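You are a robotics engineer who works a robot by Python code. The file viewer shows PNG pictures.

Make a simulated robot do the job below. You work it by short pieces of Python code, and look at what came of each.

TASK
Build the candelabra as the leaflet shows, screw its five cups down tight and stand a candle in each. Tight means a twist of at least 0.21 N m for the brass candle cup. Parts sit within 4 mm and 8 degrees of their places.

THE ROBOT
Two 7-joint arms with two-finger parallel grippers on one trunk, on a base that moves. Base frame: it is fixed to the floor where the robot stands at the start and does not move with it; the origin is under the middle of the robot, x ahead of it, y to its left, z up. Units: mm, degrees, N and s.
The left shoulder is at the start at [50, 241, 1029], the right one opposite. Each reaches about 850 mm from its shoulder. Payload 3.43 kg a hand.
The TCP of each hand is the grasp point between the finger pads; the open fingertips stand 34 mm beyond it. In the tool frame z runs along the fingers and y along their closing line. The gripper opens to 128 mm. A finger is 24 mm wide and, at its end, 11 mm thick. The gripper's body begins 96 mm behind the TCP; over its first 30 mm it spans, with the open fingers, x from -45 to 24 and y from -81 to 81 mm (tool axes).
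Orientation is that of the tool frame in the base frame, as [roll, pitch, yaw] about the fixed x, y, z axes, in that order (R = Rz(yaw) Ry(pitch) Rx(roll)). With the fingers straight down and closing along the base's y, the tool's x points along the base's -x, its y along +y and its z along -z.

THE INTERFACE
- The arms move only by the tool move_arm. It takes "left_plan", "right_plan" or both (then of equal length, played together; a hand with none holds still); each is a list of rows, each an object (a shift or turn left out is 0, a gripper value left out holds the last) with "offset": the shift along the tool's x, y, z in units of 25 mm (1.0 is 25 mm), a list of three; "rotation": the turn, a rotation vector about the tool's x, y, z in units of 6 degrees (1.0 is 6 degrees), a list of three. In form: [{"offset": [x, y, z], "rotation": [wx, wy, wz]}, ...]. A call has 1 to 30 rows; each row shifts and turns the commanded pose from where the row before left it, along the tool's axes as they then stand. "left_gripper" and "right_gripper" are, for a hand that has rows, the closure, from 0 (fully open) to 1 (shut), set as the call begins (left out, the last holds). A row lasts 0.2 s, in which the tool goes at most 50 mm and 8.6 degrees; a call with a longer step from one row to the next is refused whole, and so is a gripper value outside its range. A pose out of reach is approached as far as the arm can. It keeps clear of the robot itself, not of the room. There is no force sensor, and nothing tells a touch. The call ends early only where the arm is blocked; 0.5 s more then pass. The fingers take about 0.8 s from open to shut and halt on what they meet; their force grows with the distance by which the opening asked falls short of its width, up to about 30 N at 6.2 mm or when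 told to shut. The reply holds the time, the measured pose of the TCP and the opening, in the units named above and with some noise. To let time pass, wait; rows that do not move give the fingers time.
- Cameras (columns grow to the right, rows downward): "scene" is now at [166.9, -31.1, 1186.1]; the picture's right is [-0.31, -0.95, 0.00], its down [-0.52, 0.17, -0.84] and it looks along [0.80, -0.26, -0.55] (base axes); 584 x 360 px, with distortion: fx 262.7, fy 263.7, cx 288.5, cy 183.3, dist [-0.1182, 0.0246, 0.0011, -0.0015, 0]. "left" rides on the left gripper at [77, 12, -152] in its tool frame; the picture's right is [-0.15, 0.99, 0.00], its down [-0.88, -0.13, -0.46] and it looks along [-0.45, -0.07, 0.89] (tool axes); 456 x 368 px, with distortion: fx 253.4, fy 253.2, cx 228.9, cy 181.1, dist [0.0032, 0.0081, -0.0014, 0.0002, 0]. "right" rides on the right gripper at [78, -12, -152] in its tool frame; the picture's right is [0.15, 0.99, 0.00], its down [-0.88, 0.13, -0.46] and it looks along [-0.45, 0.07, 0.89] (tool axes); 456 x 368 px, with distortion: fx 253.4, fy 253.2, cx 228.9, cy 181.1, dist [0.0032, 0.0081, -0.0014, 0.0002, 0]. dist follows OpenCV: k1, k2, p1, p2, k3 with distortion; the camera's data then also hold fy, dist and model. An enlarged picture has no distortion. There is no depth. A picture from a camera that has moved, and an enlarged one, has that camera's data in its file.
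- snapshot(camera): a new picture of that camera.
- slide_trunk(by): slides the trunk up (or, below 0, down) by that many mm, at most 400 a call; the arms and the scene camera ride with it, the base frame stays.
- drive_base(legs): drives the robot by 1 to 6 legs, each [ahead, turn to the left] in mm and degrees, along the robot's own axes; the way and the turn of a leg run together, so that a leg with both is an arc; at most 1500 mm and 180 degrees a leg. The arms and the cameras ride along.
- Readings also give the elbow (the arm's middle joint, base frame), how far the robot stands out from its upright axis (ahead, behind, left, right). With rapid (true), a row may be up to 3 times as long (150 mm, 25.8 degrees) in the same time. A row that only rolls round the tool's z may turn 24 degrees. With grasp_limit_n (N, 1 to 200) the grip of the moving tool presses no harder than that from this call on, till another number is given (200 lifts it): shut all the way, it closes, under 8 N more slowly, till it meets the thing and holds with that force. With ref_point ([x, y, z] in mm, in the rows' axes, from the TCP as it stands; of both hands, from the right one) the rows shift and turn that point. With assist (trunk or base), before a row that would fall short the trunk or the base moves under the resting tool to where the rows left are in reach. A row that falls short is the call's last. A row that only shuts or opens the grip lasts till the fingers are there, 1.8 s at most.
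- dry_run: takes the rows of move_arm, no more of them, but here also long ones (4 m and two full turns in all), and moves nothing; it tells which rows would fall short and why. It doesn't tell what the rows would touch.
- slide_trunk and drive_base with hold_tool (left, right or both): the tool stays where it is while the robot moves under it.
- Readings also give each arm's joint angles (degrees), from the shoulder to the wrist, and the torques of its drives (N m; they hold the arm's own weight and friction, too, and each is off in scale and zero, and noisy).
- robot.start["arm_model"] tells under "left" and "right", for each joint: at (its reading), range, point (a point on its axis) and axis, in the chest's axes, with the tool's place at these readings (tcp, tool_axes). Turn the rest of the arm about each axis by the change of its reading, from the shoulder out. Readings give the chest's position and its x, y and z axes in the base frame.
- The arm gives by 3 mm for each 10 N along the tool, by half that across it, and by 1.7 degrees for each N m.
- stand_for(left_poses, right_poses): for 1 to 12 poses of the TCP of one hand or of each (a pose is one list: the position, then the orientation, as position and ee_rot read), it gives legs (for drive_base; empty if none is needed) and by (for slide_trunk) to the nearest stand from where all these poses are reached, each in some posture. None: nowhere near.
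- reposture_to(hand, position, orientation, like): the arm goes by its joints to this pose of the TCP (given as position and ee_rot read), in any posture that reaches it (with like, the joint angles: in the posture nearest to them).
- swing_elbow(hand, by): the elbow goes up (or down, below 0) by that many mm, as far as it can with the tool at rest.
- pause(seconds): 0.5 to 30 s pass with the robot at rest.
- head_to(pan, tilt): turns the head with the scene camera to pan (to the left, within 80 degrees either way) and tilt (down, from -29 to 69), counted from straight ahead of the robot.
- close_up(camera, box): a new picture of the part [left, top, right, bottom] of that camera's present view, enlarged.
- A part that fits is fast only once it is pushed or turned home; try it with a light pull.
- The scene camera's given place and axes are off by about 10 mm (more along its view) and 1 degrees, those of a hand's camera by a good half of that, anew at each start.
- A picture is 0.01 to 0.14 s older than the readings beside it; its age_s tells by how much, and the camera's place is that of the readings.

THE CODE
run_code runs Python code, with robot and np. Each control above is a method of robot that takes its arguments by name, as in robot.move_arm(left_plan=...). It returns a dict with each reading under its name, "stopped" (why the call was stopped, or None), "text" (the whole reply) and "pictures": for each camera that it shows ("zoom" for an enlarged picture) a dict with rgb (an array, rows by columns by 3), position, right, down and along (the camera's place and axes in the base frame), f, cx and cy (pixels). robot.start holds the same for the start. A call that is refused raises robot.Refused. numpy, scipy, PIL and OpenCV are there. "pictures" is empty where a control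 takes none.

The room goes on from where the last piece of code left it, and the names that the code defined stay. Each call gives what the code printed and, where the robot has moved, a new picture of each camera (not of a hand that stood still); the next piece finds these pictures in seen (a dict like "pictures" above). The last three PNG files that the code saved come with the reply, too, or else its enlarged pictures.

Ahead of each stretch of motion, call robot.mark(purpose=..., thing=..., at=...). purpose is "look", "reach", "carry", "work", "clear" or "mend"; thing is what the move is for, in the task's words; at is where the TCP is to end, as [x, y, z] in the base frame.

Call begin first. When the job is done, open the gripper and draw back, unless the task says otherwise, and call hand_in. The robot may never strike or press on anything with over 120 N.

Request:
begin()

```text
The code runs in /workdir/runs/start0.
t: 0.0
left_position: [503.5, 70.8, 1051.5]
left_ee_rot: [-180.0, 0.1, -179.9]
left_width: 128.0
left_joint angles: [113.5, 10.8, -78.0, 59.8, 103.2, -115.2, 54.6]
left_joint torques: [21.81, 0.15, 4.87, -0.46, 0.1, 0.13, -0.04]
left_elbow: [330.1, 281.3, 1154.3]
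right_position: [372.4, -345.5, 1114.9]
right_ee_rot: [-180.0, 0.0, 180.0]
right_width: 128.2
right_joint angles: [-11.3, 135.3, 37.2, 87.8, -44.2, 106.8, -155.2]
right_joint torques: [7.87, 6.38, 4.46, -4.09, -0.06, 0.08, 0.13]
right_elbow: [111.2, -449.4, 1250.1]
trunk travel left (down, up): [-200.0, 201.0]
robot x, y, heading: [-0.9, -0.3, 0.1]
stands out: [551.0, 280.0, 349.0, 524.0]
chest position: [0.1, -0.2, 1028.8]
chest axes: [[1.0, 0.0, 0.0], [0.0, 1.0, 0.0], [0.0, 0.0, 1.0]]
head pan, tilt: [-17.8, 33.1]
at 0 s; pictures: scene, right, left
```

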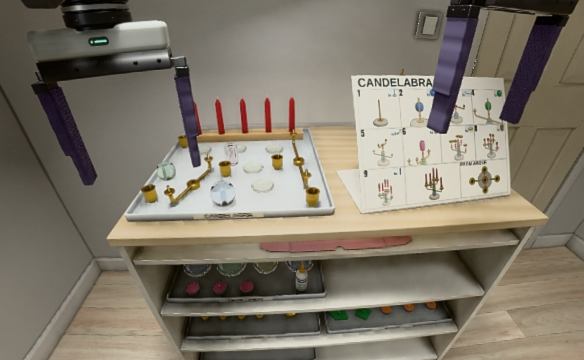

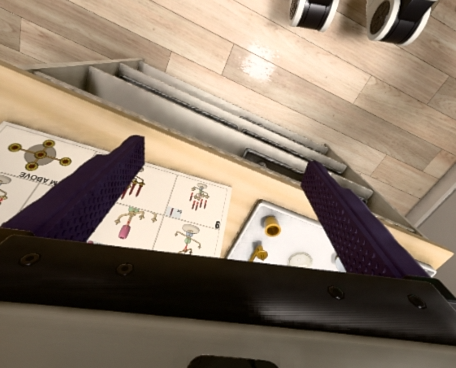

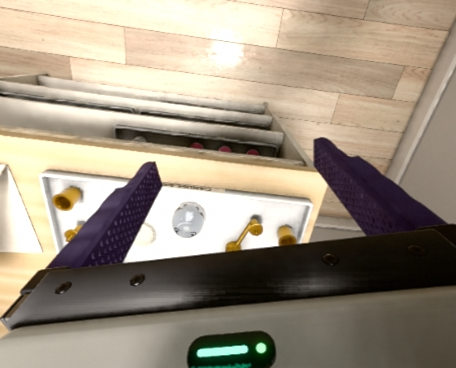

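```python
from PIL import Image
import json
print({k:(v if k not in ('pictures','arm_model') else '...') for k,v in robot.start.items()})
print(robot.start['arm_model'])
r=robot.close_up(camera='scene',box=[340,60,520,220]); 
Image.fromarray(r['pictures']['zoom']['rgb']).save('a.png'); print(r['pictures']['zoom']['rgb'].shape, {k:v for k,v in r['pictures']['zoom'].items() if k!='rgb'})
r=robot.close_up(camera='scene',box=[115,85,345,230]); 
Image.fromarray(r['pictures']['zoom']['rgb']).save('b.png'); print(r['pictures']['zoom']['rgb'].shape)
```

```text
{'stopped': None, 'text': 't: 0.0\nleft_position: [503.5, 70.8, 1051.5]\nleft_ee_rot: [-180.0, 0.1, -179.9]\nleft_width: 128.0\nleft_joint angles: [113.5, 10.8, -78.0, 59.8, 103.2, -115.2, 54.6]\nleft_joint torques: [21.81, 0.15, 4.87, -0.46, 0.1, 0.13, -0.04]\nleft_elbow: [330.1, 281.3, 1154.3]\nright_position: [372.4, -345.5, 1114.9]\nright_ee_rot: [-180.0, 0.0, 180.0]\nright_width: 128.2\nright_joint angles: [-11.3, 135.3, 37.2, 87.8, -44.2, 106.8, -155.2]\nright_joint torques: [7.87, 6.38, 4.46, -4.09, -0.06, 0.08, 0.13]\nright_elbow: [111.2, -449.4, 1250.1]\ntrunk travel left (down, up): [-200.0, 201.0]\nrobot x, y, heading: [-0.9, -0.3, 0.1]\nstands out: [551.0, 280.0, 349.0, 524.0]\nchest position: [0.1, -0.2, 1028.8]\nchest axes: [[1.0, 0.0, 0.0], [0.0, 1.0, 0.0], [0.0, 0.0, 1.0]]\nhead pan, tilt: [-17.8, 33.1]', 't': 0.0, 'left_position': [503.5, 70.8, 1051.5], 'left_ee_rot': [-180.0, 0.1, -179.9], 'left_width': 128.0, 'left_joint angles': [113.5, 10.8, -78.0, 59.8, 103.2, -115.2, 54.6], 'left_joint torques': [21.81, 0.15, 4.87, -0.46, 0.1, 0.13, -0.04], 'left_elbow': [330.1, 281.3, 1154.3], 'right_position': [372.4, -345.5, 1114.9], 'right_ee_rot': [-180.0, 0.0, 180.0], 'right_width': 128.2, 'right_joint angles':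 [-11.3, 135.3, 37.2, 87.8, -44.2, 106.8, -155.2], 'right_joint torques': [7.87, 6.38, 4.46, -4.09, -0.06, 0.08, 0.13], 'right_elbow': [111.2, -449.4, 1250.1], 'trunk travel left (down, up)': [-200.0, 201.0], 'robot x, y, heading': [-0.9, -0.3, 0.1], 'stands out': [551.0, 280.0, 349.0, 524.0], 'chest position': [0.1, -0.2, 1028.8], 'chest axes': [[1.0, 0.0, 0.0], [0.0, 1.0, 0.0], [0.0, 0.0, 1.0]], 'head pan, tilt': [-17.8, 33.1], 'pictures': '...', 'arm_model': '...'}
{'left': {'at': [113.54, 10.8, -77.98, 59.85, 103.22, -115.17, 54.58], 'range': [[-66.0, 170.0], [-23.0, 147.0], [-147.0, 147.0], [2.0, 144.0], [-164.0, 164.0], [-115.0, 115.0], [-172.0, 172.0]], 'point': [[50.0, 176.8, 0.0], [50.0, 241.2, 0.0], [133.7, 258.6, 36.5], [330.9, 280.0, 126.9], [396.1, 222.2, 171.9], [503.3, 71.9, 258.7], [503.3, 71.9, 203.7]], 'axis': [[0.0, -1.0, 0.0], [-0.3994, 0.0, 0.9168], [-0.9005, -0.1874, -0.3923], [0.4264, -0.2045, -0.8811], [-0.5257, 0.7366, -0.4254], [-0.8141, -0.5808, 0.0004], [0.0002, 0.0004, 1.0]], 'slides': [False, False, False, False, False, False, False], 'tcp': [503.3, 71.8, 22.7], 'tool_axes': [[-1.0, -0.0015, 0.0002], [-0.0015, 1.0, -0.0004], [-0.0002, -0.0004, -1.0]]}, 'right': {'at': [-11.26, 135.26, 37.18, 87.76, -44.22, 106.79, -155.23], 'range': [[-66.0, 170.0], [-23.0, 147.0], [-147.0, 147.0], [2.0, 144.0], [-164.0, 164.0], [-115.0, 115.0], [-172.0, 172.0]], 'point': [[50.0, -176.7, 0.0], [50.0, -241.1, 0.0], [62.9, -306.6, 64.8], [110.3, -450.8, 221.2], [195.8, -426.7, 262.6], [373.1, -344.8, 321.5], [373.1, -344.8, 266.5]], 'axis': [[0.0, -1.0, 0.0], [-0.9808, 0.0, 0.1953], [0.1387, -0.7039, 0.6966], [-0.4832, 0.5659, 0.668], [0.8692, 0.4014, 0.2887], [-0.4194, 0.9078, 0.0004], [-0.0003, 0.0003, -1.0]], 'slides': [False, False, False, False, False, False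, False], 'tcp': [373.1, -344.7, 85.5], 'tool_axes': [[-1.0, -0.0005, 0.0003], [-0.0005, 1.0, 0.0003], [-0.0003, 0.0003, -1.0]]}}
(359, 584, 3) {'position': array([ 166.9,  -31.1, 1186.1]), 'right': array([-0.3058, -0.9521,  0.    ]), 'down': array([-0.5197,  0.1669, -0.8379]), 'along': array([ 0.7978, -0.2562, -0.5458]), 'f': 526.6, 'cx': -22.8, 'cy': 279.0, 'age_s': 0.057}
(359, 584, 3)
at 0 s; pictures: a.png, b.png
```

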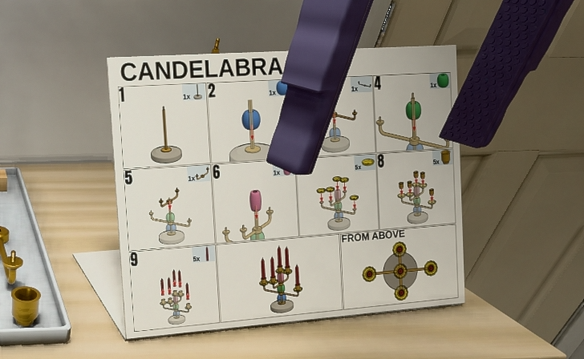

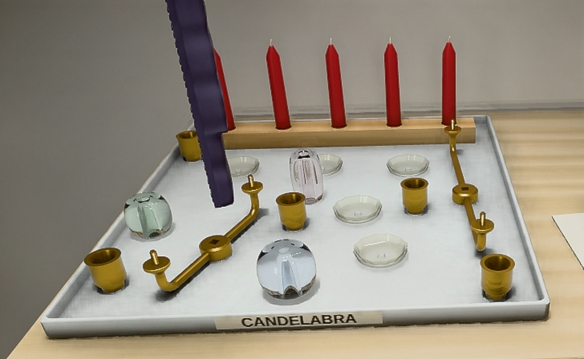

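```python
def zoom(cam,box,name,scale=2):
    r=robot.close_up(camera=cam,box=box); p=r['pictures']['zoom']
    im=Image.fromarray(p['rgb']); im=im.resize((im.width*scale,im.height*scale),Image.LANCZOS); im.save(name); return p
zoom('scene',[350,65,440,135],'a.png');zoom('scene',[355,125,445,180],'b.png');zoom('scene',[425,120,515,205],'c.png')
```

```text
at 0 s; pictures: a.png, b.png, c.png
```

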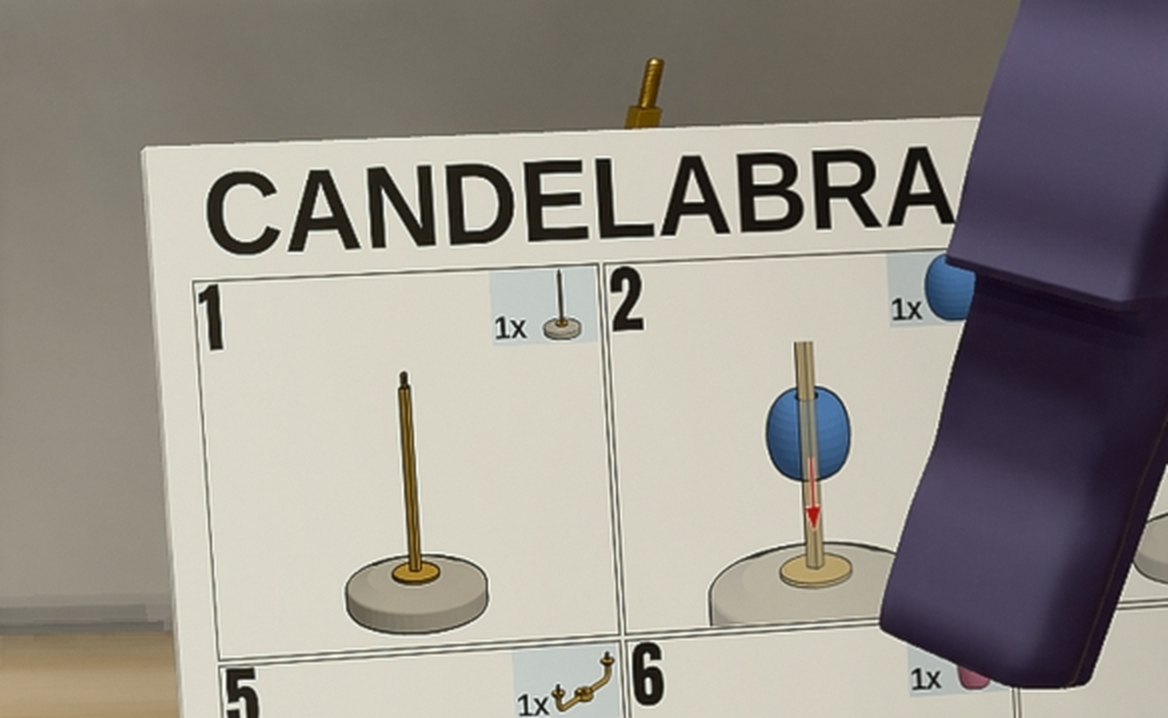

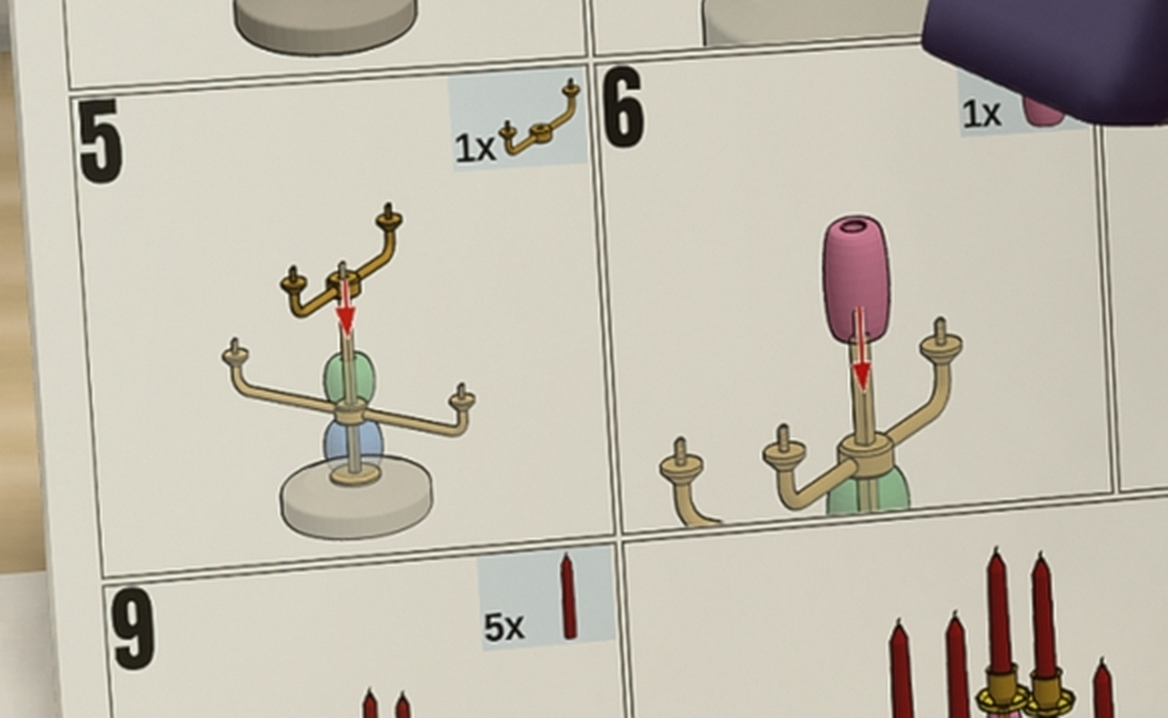

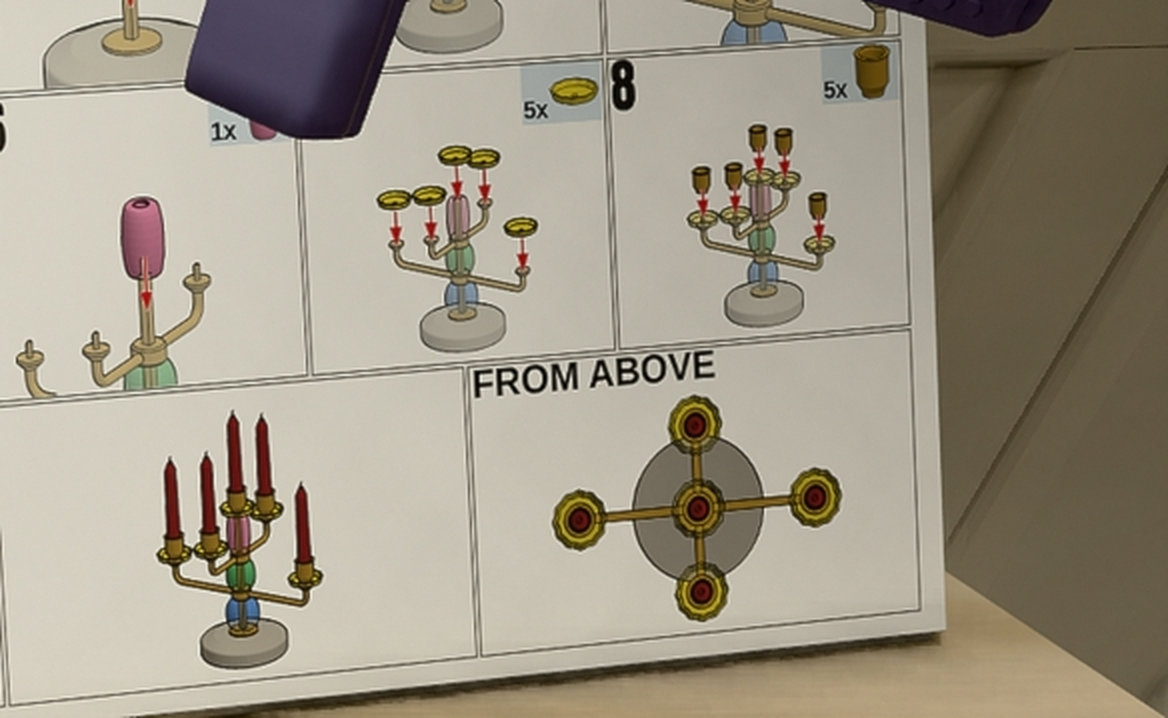

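```python
zoom('scene',[430,75,510,135],'a.png');zoom('scene',[130,140,240,215],'b.png');zoom('scene',[215,120,335,215],'c.png')
```

```text
at 0 s; pictures: a.png, b.png, c.png
```

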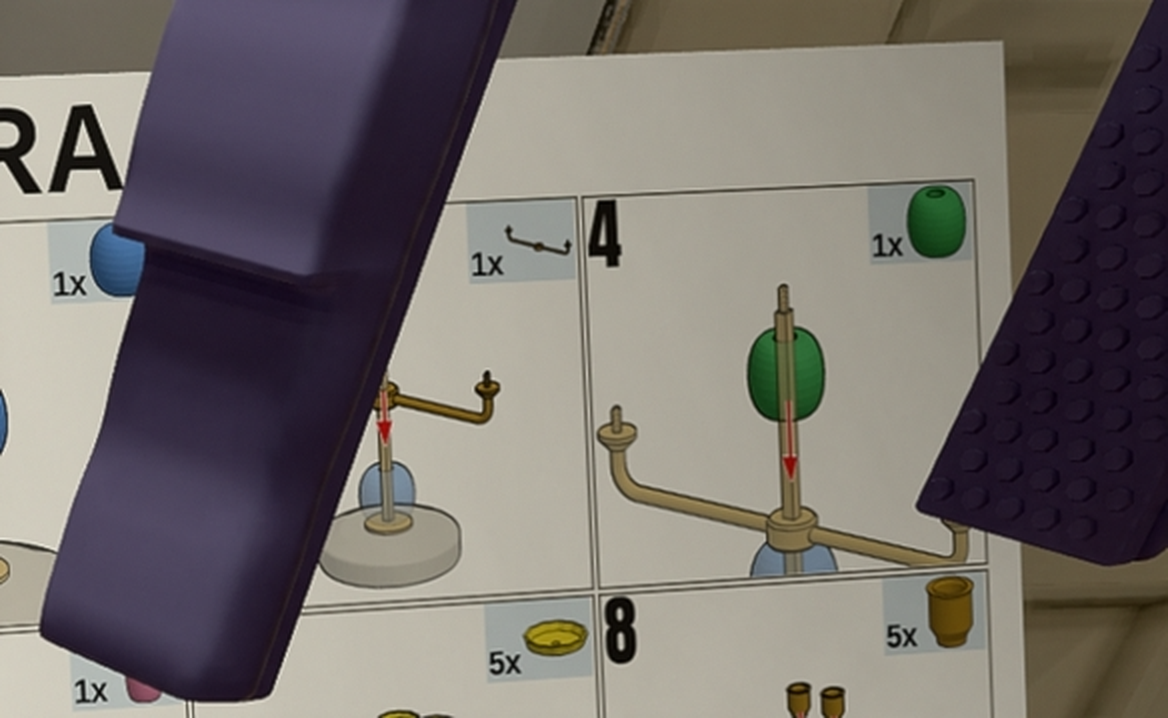

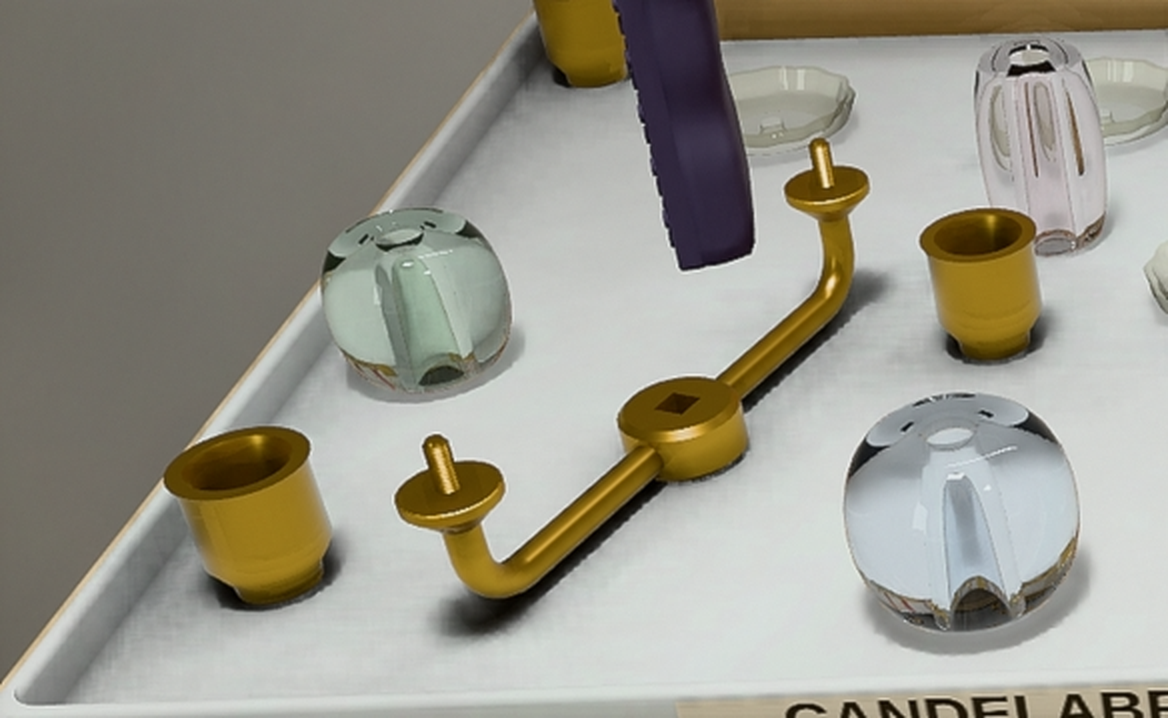

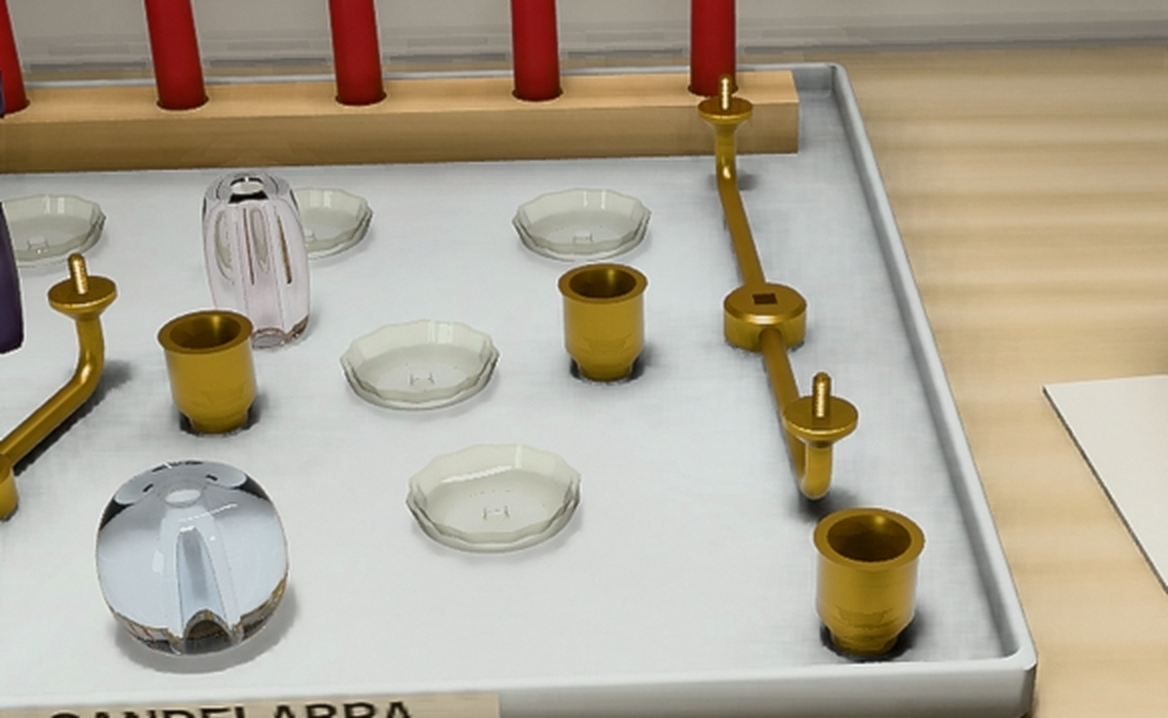

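```python
zoom('left',[30,160,200,290],'a.png');zoom('left',[160,170,330,290],'b.png');zoom('right',[0,110,340,280],'c.png')
```

```text
at 0 s; pictures: a.png, b.png, c.png
```

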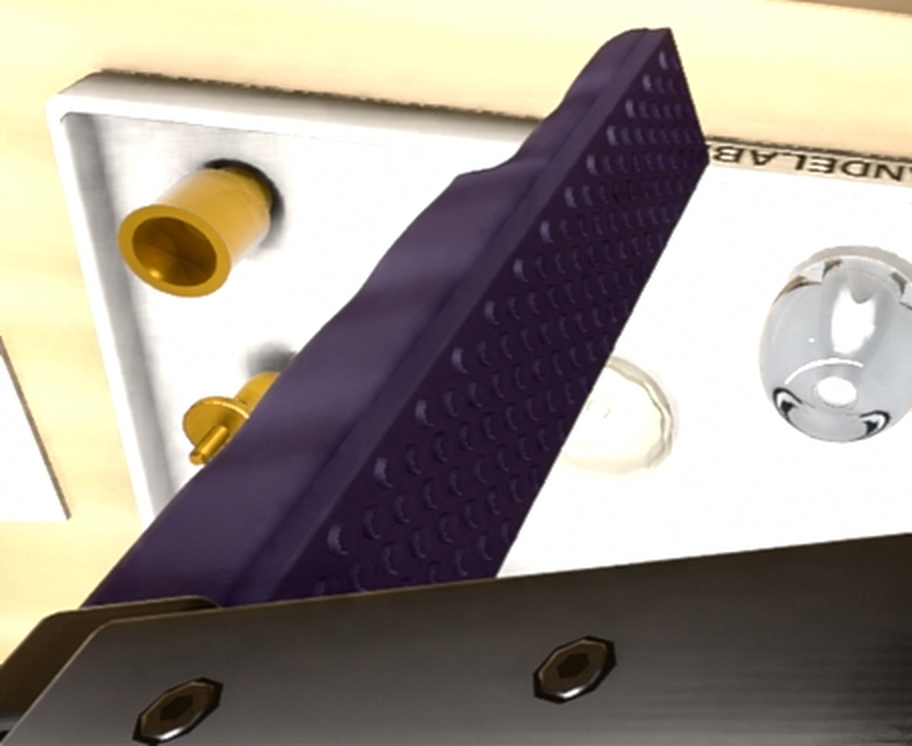

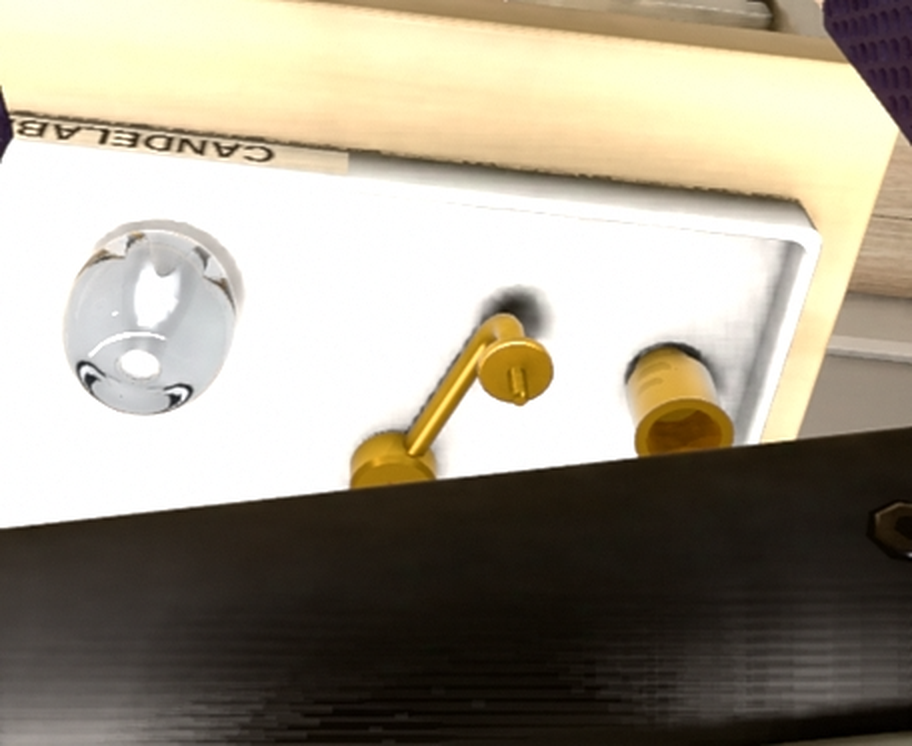

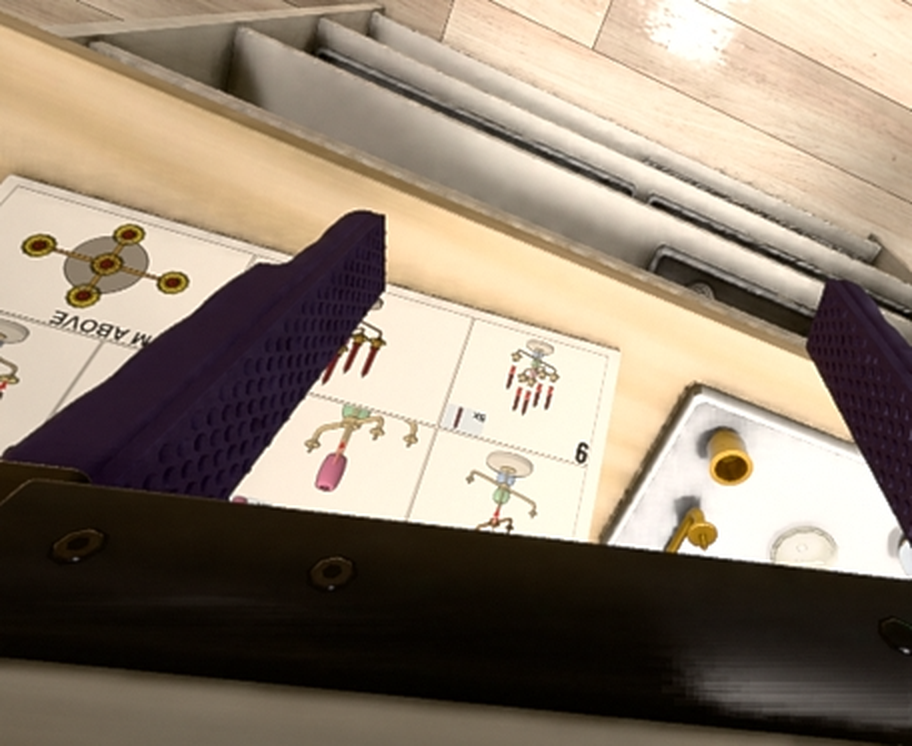

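```python
import cv2, pickle
from scipy.spatial.transform import Rotation as Rot
from scipy.optimize import least_squares
np.set_printoptions(precision=1,suppress=True,linewidth=160)
S0=robot.start['pictures']
for c in S0: print(c,{k:v for k,v in S0[c].items() if k!='rgb'})
def ray(p,u,v):
    if 'dist' in p and p['dist'] is not None:
        K=np.array([[p['f'],0,p['cx']],[0,p.get('fy',p['f']),p['cy']],[0,0,1.]])
        x,y=cv2.undistortPoints(np.array([[[u,v]]],float),K,np.array(p['dist'],float)).ravel()
    else: x,y=(u-p['cx'])/p['f'],(v-p['cy'])/p['f']
    d=x*np.array(p['right'])+y*np.array(p['down'])+np.array(p['along'])
    return np.array(p['position'],float),d/np.linalg.norm(d)
def tri(rays):
    A=np.zeros((3,3));b=np.zeros(3)
    for o,d in rays:
        M=np.eye(3)-np.outer(d,d);A+=M;b+=M@o
    X=np.linalg.solve(A,b)
    return X,[round(float(np.linalg.norm(np.cross(X-o,d))),1) for o,d in rays]
def atz(r,z):
    o,d=r; return o+d*(z-o[2])/d[2]
def zp(cam,box): return robot.close_up(camera=cam,box=box)['pictures']['zoom']
sb=zp('scene',[130,140,240,215]); sc=zp('scene',[215,120,335,215]); la=zp('left',[30,160,200,290]); lb=zp('left',[160,170,330,290]); rc=zp('right',[0,110,340,280])
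def r2(p,u,v,s=2): return ray(p,(u+.5)/s-.5,(v+.5)/s-.5)
print('cupFR top',tri([r2(sc,869,535),r2(la,174,250),r2(rc,731,467)]))
print('long stud near',tri([r2(sc,821,376),r2(la,196,458),r2(rc,704,545)]))
print('short stud near',tri([r2(sb,436,439),r2(lb,520,399)]))
print('cupFL top',tri([r2(sb,238,463),r2(lb,684,430)]))
print('tray corner FR',tri([r2(sc,1030,662),r2(la,52,100),r2(rc,690,392)]))
print('tray corner FL',tri([r2(sb,6,700),r2(lb,817,238)]))
```

```text
scene {'position': array([ 166.9,  -31.1, 1186.1]), 'right': array([-0.3, -1. ,  0. ]), 'down': array([-0.5,  0.2, -0.8]), 'along': array([ 0.8, -0.3, -0.5]), 'f': 262.7, 'cx': 288.5, 'cy': 183.3, 'fy': 263.7, 'dist': array([-0.1,  0. ,  0. , -0. ,  0. ]), 'model': 'radial', 'age_s': 0.057}
right {'position': array([ 295.6, -356.8, 1265.8]), 'right': array([-0.1,  1. ,  0. ]), 'down': array([0.9, 0.1, 0.5]), 'along': array([ 0.4,  0.1, -0.9]), 'f': 253.4, 'cx': 228.9, 'cy': 181.1, 'fy': 253.2, 'dist': array([ 0.,  0., -0.,  0.,  0.]), 'model': 'radial', 'age_s': 0.051}
left {'position': array([ 427.2,   82.9, 1202.6]), 'right': array([0.1, 1. , 0. ]), 'down': array([ 0.9, -0.1,  0.5]), 'along': array([ 0.5, -0.1, -0.9]), 'f': 253.4, 'cx': 228.9, 'cy': 181.1, 'fy': 253.2, 'dist': array([ 0.,  0., -0.,  0.,  0.]), 'model': 'radial', 'age_s': 0.043}
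cupFR top (array([ 604.8, -222.5,  851.6]), [7.0, 5.6, 2.1])
long stud near (array([ 668.3, -232. ,  869.8]), [5.8, 4.5, 2.3])
short stud near (array([710.1,  85.3, 862.7]), [5.0, 5.0])
cupFL top (array([746.8, 139. , 843.6]), [5.1, 5.1])
tray corner FR (array([ 562. , -258.8,  824.9]), [7.4, 5.8, 3.6])
tray corner FL (array([687.7, 187.1, 825.9]), [6.2, 6.2])
at 0 s; pictures: 015_zoom.png, 016_zoom.png, 017_zoom.png
```

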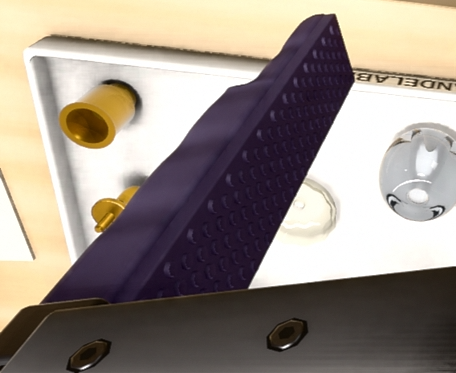

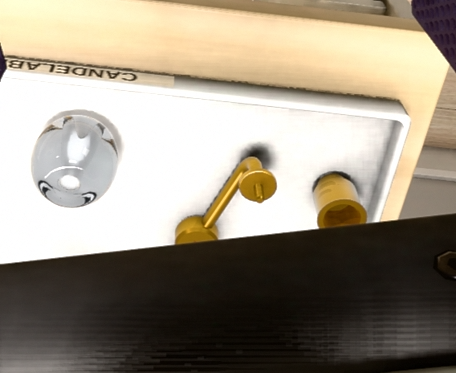

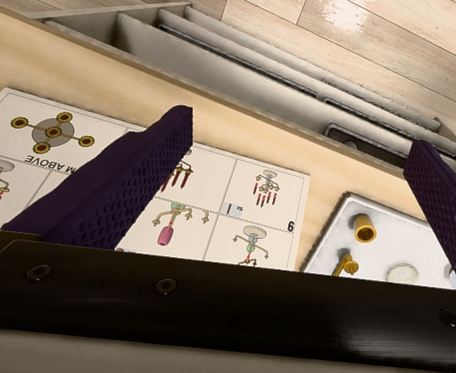

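```python
P=S0['scene']
for n,(u,v),z in [('tblFL',(107,238),808),('tblFR',(548,218),808),('tblBL',(180,133),808),('tblB mid',(345,125),808),('leafBL',(361,213),808),('leafBR',(510,195),808),('leaf foot',(337,171),808),('trayBR',(307,129),825),('trayBL',(181,135),825)]:
    print(n,atz(ray(P,u,v),z))
print('long far stud',atz(r2(sc,725,77),866),'near',atz(r2(sc,821,376),866),'hub',atz(r2(sc,764,299),832))
print('short far',atz(r2(sb,820,142),866),atz(r2(sb,436,439),866))
sa=zp('scene',[350,65,440,135])
rr=r2(sa,654,60)
for z in (1000,1020,1040,1060,1080): print('stem tip',atz(rr,z))
for z in (980,1000,1020,1040,1060): print('leaf top L',atz(r2(sa,145,150),z))
zoom('scene',[165,85,315,175],'a.png'); zoom('scene',[120,235,480,360],'b.png')
Image.fromarray(robot.snapshot(camera='scene')['pictures']['scene']['rgb']).resize((1168,720),Image.LANCZOS).save('c.png')
```

```text
tblFL [637.2 216.5 808. ]
tblFR [ 381.8 -762.9  808. ]
tblBL [1185.4   81.4  808. ]
tblB mid [1061.7 -560.1  808. ]
leafBL [ 552.2 -327.8  808. ]
leafBR [ 483.7 -759.2  808. ]
leaf foot [ 738.3 -360.1  808. ]
trayBR [1024.5 -378.8  825. ]
trayBL [1118.   72.  825.]
long far stud [ 935.7 -295.   866. ] near [ 680.5 -241.5  866. ] hub [ 796.9 -264.2  832. ]
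short far [843.1 -16.6 866. ] [708.5  80.1 866. ]
stem tip [1187.2 -904.9 1000. ]
stem tip [1077.5 -811.  1020. ]
stem tip [ 967.9 -717.1 1040. ]
stem tip [ 858.2 -623.2 1060. ]
stem tip [ 748.6 -529.3 1080. ]
leaf top L [1164.  -626.5  980. ]
leaf top L [1067.2 -568.7 1000. ]
leaf top L [ 970.5 -511.  1020. ]
leaf top L [ 873.7 -453.2 1040. ]
leaf top L [ 777.  -395.4 1060. ]
at 0 s; pictures: a.png, b.png, c.png
```

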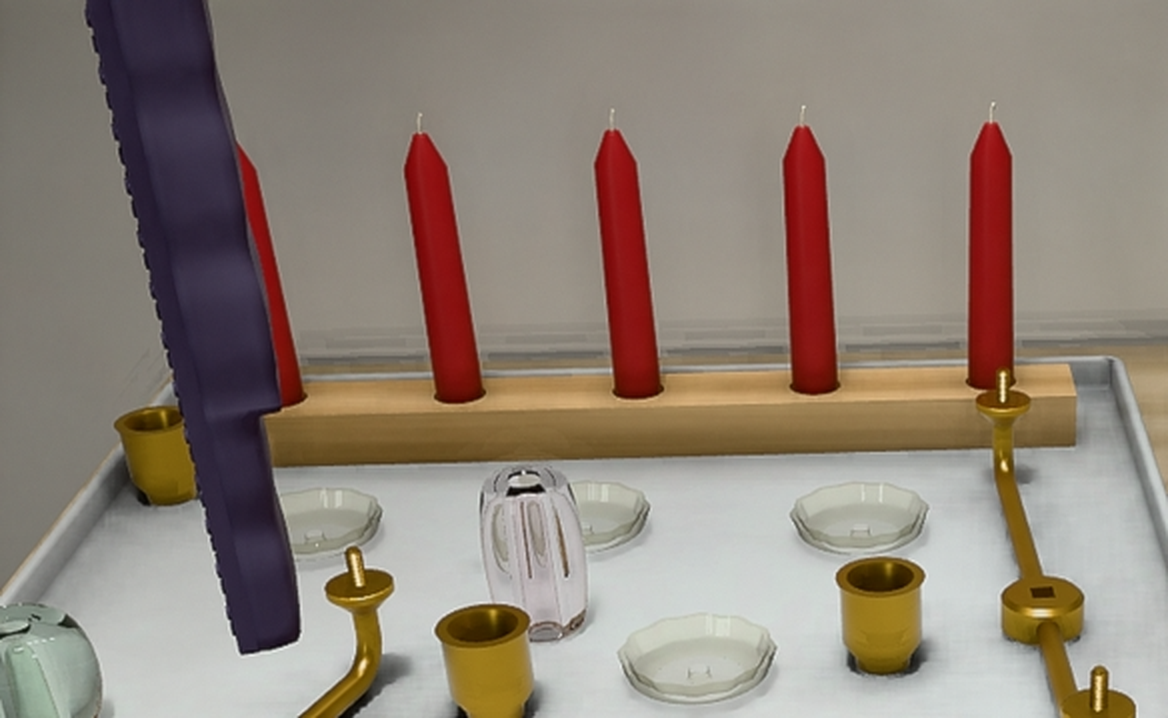

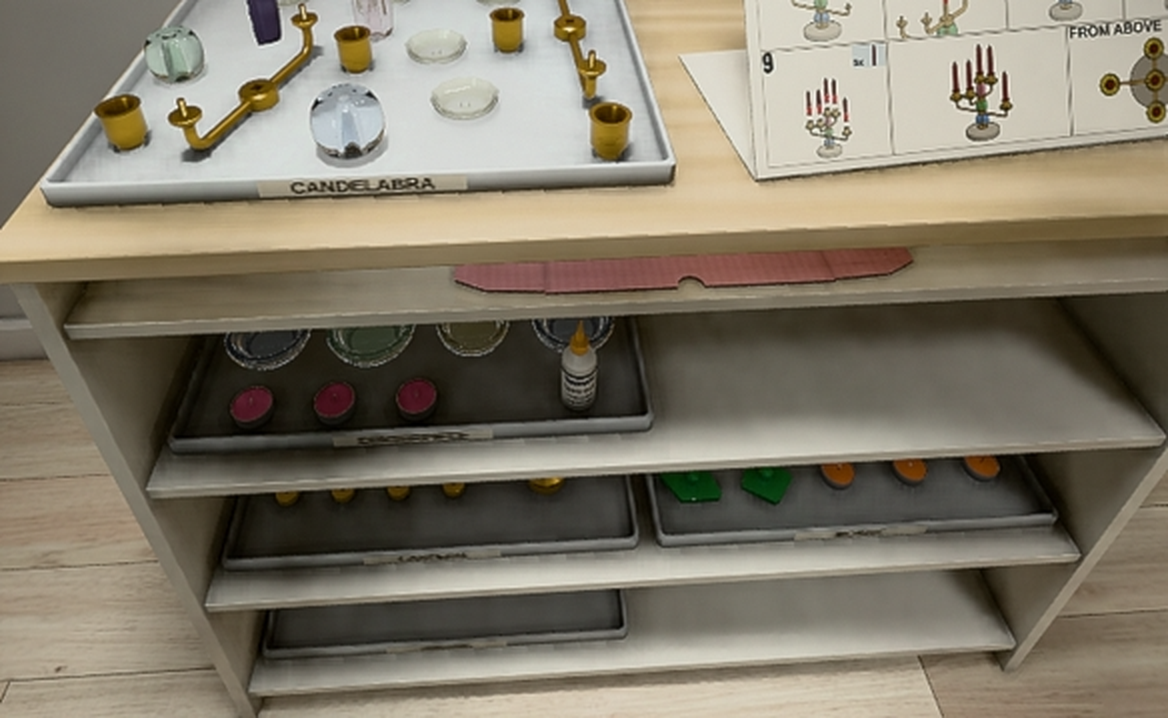

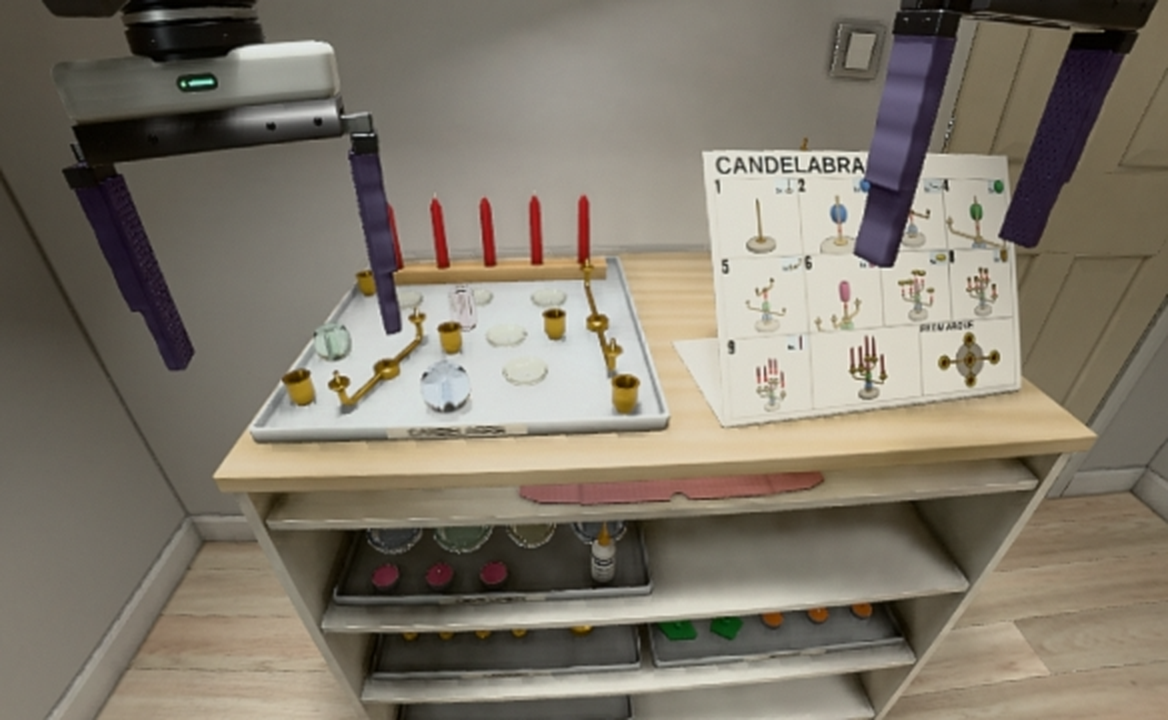

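```python
import copy
LOG={}   # name -> picture with readings
def getz(cam,box,name=None):
    r=robot.close_up(camera=cam,box=box); p=dict(r['pictures']['zoom']); p['cam']=cam
    p['rd']={k:v for k,v in r.items() if k not in('pictures','text')}
    if name: LOG[name]=p
    return p
def sheet(ps,name,s=1,cols=2):
    ims=[Image.fromarray(p['rgb'] if isinstance(p,dict) else p) for p in ps]
    ims=[i.resize((int(i.width*s),int(i.height*s)),Image.LANCZOS) for i in ims]
    w=max(i.width for i in ims);h=max(i.height for i in ims);rows=(len(ims)+cols-1)//cols
    o=Image.new('RGB',(w*cols,h*rows))
    for k,i in enumerate(ims): o.paste(i,((k%cols)*w,(k//cols)*h))
    o.save(name); print(name,'cell',w,h)
def cz(cam,u,v,w=None,name=None):
    W,H=(584,360) if cam=='scene' else (456,368)
    w=w or W/6; h=w*H/W
    l=min(max(u-w/2,0),W-w);t=min(max(v-h/2,0),H-h)
    return getz(cam,[l,t,l+w,t+h],name)
a=[cz('scene',85,170,name='s0_l1'),cz('scene',195,150,name='s0_l2'),cz('scene',440,115,name='s0_r1'),cz('scene',515,110,name='s0_r2')]
sheet(a,'a.png')
b=[cz('left',150,175,name='l0_f1'),cz('left',325,155,name='l0_f2'),cz('right',135,150,name='r0_f1'),cz('right',315,175,name='r0_f2')]
sheet(b,'b.png')
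print([ (p['f'],p['rgb'].shape) for p in a+b]); print(a[0]['rd'])
```

```text
a.png cell 584 359
b.png cell 456 373
[(1285.4, (359, 584, 3)), (1489.4, (359, 584, 3)), (1339.4, (359, 584, 3)), (1188.8, (359, 584, 3)), (1520.2, (373, 456, 3)), (1523.4, (373, 456, 3)), (1523.4, (373, 456, 3)), (1523.4, (373, 456, 3))]
{'stopped': None, '4.89 times; it has an f, cx and cy of its own': ''}
at 0 s; pictures: a.png, b.png
```

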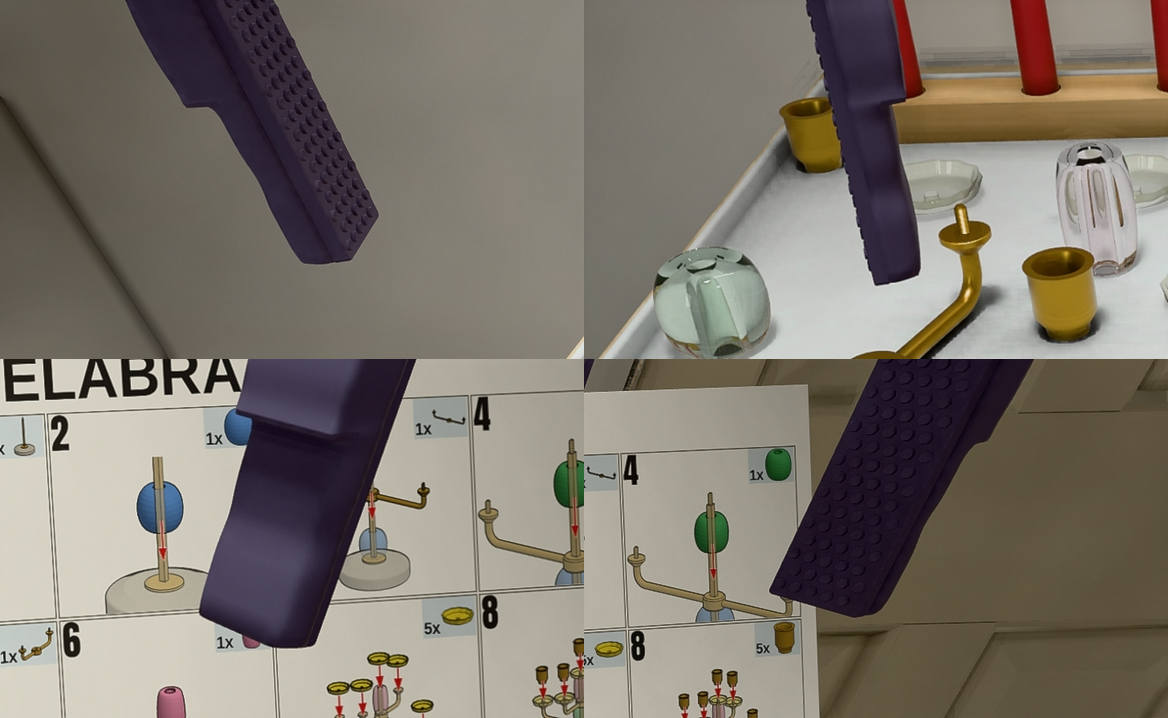

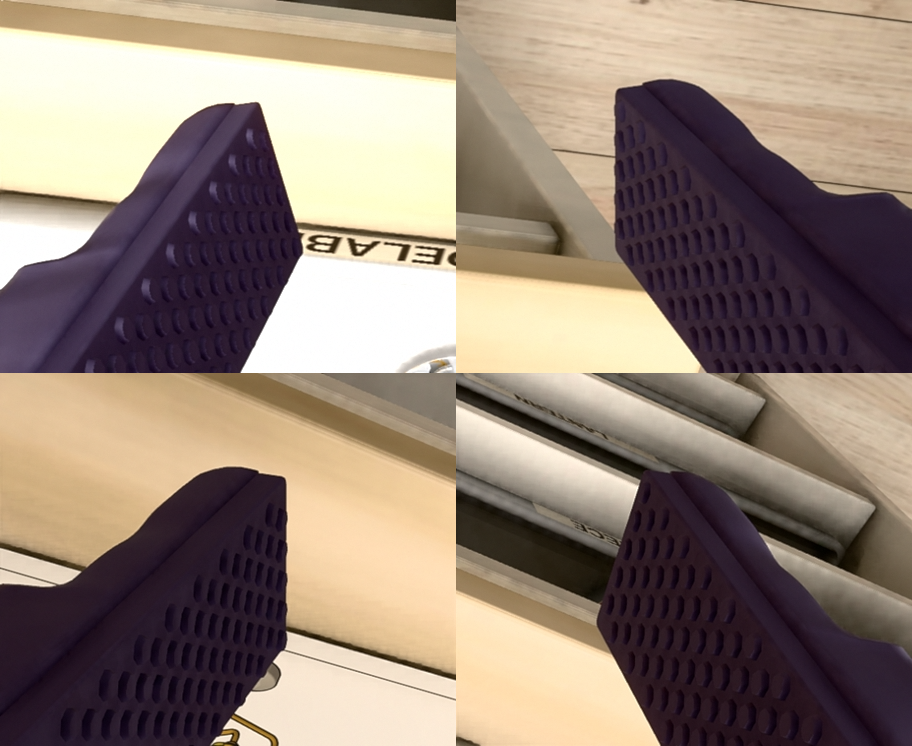

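```python
r=robot.snapshot(camera='left'); print(r.keys()); print(r['text'])
np.set_printoptions(precision=4)
for c in ('scene','left','right'):
    A=[]
    for i in range(6):
        p=robot.snapshot(camera=c)['pictures'][c]; A.append(np.r_[p['position'],p['right'],p['along']])
    print(c); print(np.array(A))
r=robot.dry_run(left_plan=[{'offset':[0,0,-1]}]); print(r)
```

```text
dict_keys(['stopped', 'text', 'taken', 'pictures'])
taken
scene
[[ 166.9     -31.1    1186.1      -0.3058   -0.9521    0.        0.7978   -0.2562   -0.5458]
 [ 166.9     -31.1    1186.1      -0.3058   -0.9521    0.        0.7978   -0.2562   -0.5458]
 [ 166.9     -31.1    1186.1      -0.3058   -0.9521    0.        0.7978   -0.2562   -0.5458]
 [ 166.9     -31.1    1186.1      -0.3058   -0.9521    0.        0.7978   -0.2562   -0.5458]
 [ 166.9     -31.1    1186.1      -0.3058   -0.9521    0.        0.7978   -0.2562   -0.5458]
 [ 166.9     -31.1    1186.1      -0.3058   -0.9521    0.        0.7978   -0.2562   -0.5458]]
left
[[ 427.2      82.9    1202.6       0.1446    0.9894    0.0003    0.4508   -0.0656   -0.8902]
 [ 427.2      82.9    1202.6       0.1446    0.9894    0.0003    0.4508   -0.0656   -0.8902]
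 [ 427.2      82.9    1202.6       0.1446    0.9894    0.0003    0.4508   -0.0656   -0.8902]
 [ 427.2      82.9    1202.6       0.1446    0.9894    0.0003    0.4508   -0.0656   -0.8902]
 [ 427.2      82.9    1202.6       0.1446    0.9894    0.0003    0.4508   -0.0656   -0.8902]
 [ 427.2      82.9    1202.6       0.1446    0.9894    0.0003    0.4508   -0.0656   -0.8902]]
right
[[ 295.6    -356.8    1265.8      -0.1456    0.9893    0.0003    0.4498    0.0663   -0.8906]
 [ 295.6    -356.8    1265.8      -0.1456    0.9893    0.0003    0.4498    0.0663   -0.8906]
 [ 295.6    -356.8    1265.8      -0.1456    0.9893    0.0003    0.4498    0.0663   -0.8906]
 [ 295.6    -356.8    1265.8      -0.1456    0.9893    0.0003    0.4498    0.0663   -0.8906]
 [ 295.6    -356.8    1265.8      -0.1456    0.9893    0.0003    0.4498    0.0663   -0.8906]
 [ 295.6    -356.8    1265.8      -0.1456    0.9893    0.0003    0.4498    0.0663   -0.8906]]
{'stopped': None, 'text': 'every row is in reach', 'every row is in reach': '', 'pictures': {}}
at 0 s; pictures: scene
```

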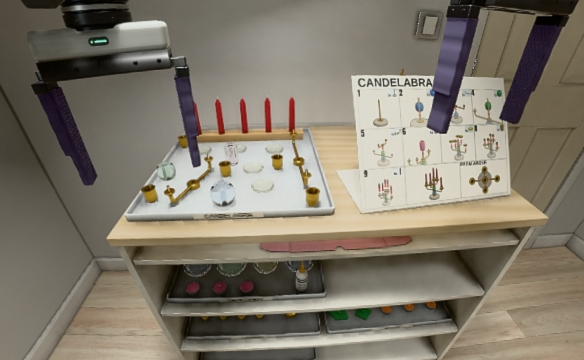

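```python
np.set_printoptions(precision=1,suppress=True)
def Rof(rpy): return Rot.from_euler('xyz',rpy,degrees=True).as_matrix()
def rpyof(R): return Rot.from_matrix(R).as_euler('xyz',degrees=True)
def orth(M):
    U,_,V=np.linalg.svd(M); return U@V
def camR(p): return orth(np.c_[p['right'],p['down'],p['along']])
def mountR(s):
    al=np.array([-0.4502,-s*0.0663,0.8905]); al/=np.linalg.norm(al); rt=np.array([-s*0.1457,0.9893,0]); rt-=al*(rt@al); rt/=np.linalg.norm(rt)
    return np.c_[rt,np.cross(al,rt),al]
MOUNT={'left':(np.array([77.2,11.6,-151.6]),mountR(1)),'right':(np.array([77.5,-11.6,-151.6]),mountR(-1))}
def toolpose(p,cam=None):
    cam=cam or p['cam']; t,Rm=MOUNT[cam]; R=camR(p)@Rm.T; return np.array(p['position'])-R@t,R
for c in ('left','right'):
    t,R=toolpose(S0[c],c); print(c,t,np.round(rpyof(R),2))
CAL={c:np.zeros(6) for c in ('scene','left','right')}
def campose(p,cal=None):
    c=(cal or CAL)[p['cam']]; R=camR(p)
    return np.array(p['position'])+R@c[:3], R@Rot.from_rotvec(np.radians(c[3:])).as_matrix()
def normpt(p,u,v):
    if p.get('dist') is not None:
        K=np.array([[p['f'],0,p['cx']],[0,p.get('fy',p['f']),p['cy']],[0,0,1.]])
        return cv2.undistortPoints(np.array([[[u,v]]],float),K,np.array(p['dist'],float)).ravel()
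    return np.array([(u-p['cx'])/p['f'],(v-p['cy'])/p['f']])
def ray(p,u,v):
    o,R=campose(p); d=R@np.r_[normpt(p,u,v),1]; return o,d/np.linalg.norm(d)
def proj(p,X,cal=None):
    o,R=campose(p,cal); Y=(np.atleast_2d(X)-o)@R; xy=Y[:,:2]/Y[:,2:]
    if p.get('dist') is not None:
        k1,k2,p1,p2,k3=p['dist']; x,y=xy.T; r2_=x*x+y*y; f=1+k1*r2_+k2*r2_**2+k3*r2_**3
        xy=np.c_[x*f+2*p1*x*y+p2*(r2_+2*x*x),y*f+p1*(r2_+2*y*y)+2*p2*x*y]
    out=xy*[p['f'],p.get('fy',p['f']) if p.get('dist') is not None else p['f']]+[p['cx'],p['cy']]
    return out[0] if np.ndim(X)==1 else out
for c in S0: S0[c]['cam']=c
sb['cam']=sc['cam']=sa['cam']='scene'; la['cam']=lb['cam']='left'; rc['cam']='right'
# observations: (pic,u,v,point name,sigma px) ; finger obs: (pic,u,v,toolpose,sx,sy,width,sigma)
OBS=[];FOBS=[]
def ob(p,u,v,n,s=1,sig=1.0): OBS.append((p,(u+.5)/s-.5,(v+.5)/s-.5,n,sig))
TL=toolpose(S0['left']);TR=toolpose(S0['right'])
for n,u,v,T,sx,sy in [('s0_l1',351,260,TL,1,1),('s0_l1',378,215,TL,-1,1),('s0_l2',293,284,TL,1,-1),('s0_r1',316,286,TR,1,1),('s0_r2',186,233,TR,-1,-1),('s0_r2',275,256,TR,1,-1),
  ('l0_f1',259,104,TL,1,-1),('l0_f1',302,253,TL,-1,-1),('l0_f2',161,90,TL,1,1),('l0_f2',160,243,TL,-1,1),('r0_f1',285,105,TR,1,-1),('r0_f1',285,257,TR,-1,-1),('r0_f2',190,100,TR,1,1),('r0_f2',141,249,TR,-1,1)]:
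    FOBS.append((LOG[n],u,v,T,sx,sy,128.,3.0 if n[0]=='s' else 2.0))
for n,l in {'cupFR':[(sc,869,535),(la,174,250),(rc,731,462)],'Lnear':[(sc,821,376),(la,196,458)],'Snear':[(sb,436,439),(lb,520,399)],'cupFL':[(sb,238,463),(lb,684,430)]}.items():
    for p,u,v in l: ob(p,u,v,n,2,1.5)
a=[cz('right',265,235,name='r0_a'),cz('right',215,205,name='r0_b'),cz('right',40,155,name='r0_c'),cz('left',68,215,name='l0_a'),cz('left',270,225,name='l0_b'),cz('left',295,215,name='l0_c')]
sheet(a,'a.png',cols=3)
b=[cz('scene',312,195,name='s0_a'),cz('scene',385,195,name='s0_b'),cz('scene',485,180,name='s0_c'),cz('scene',155,195,name='s0_d')]
sheet(b,'b.png')
```

```text
left [ 504.5   71.4 1051. ] [ 180.     0.  -179.9]
right [ 373.  -345.2 1114.2] [180.  -0. 180.]
a.png cell 456 373
b.png cell 584 359
at 0 s; pictures: a.png, b.png
```

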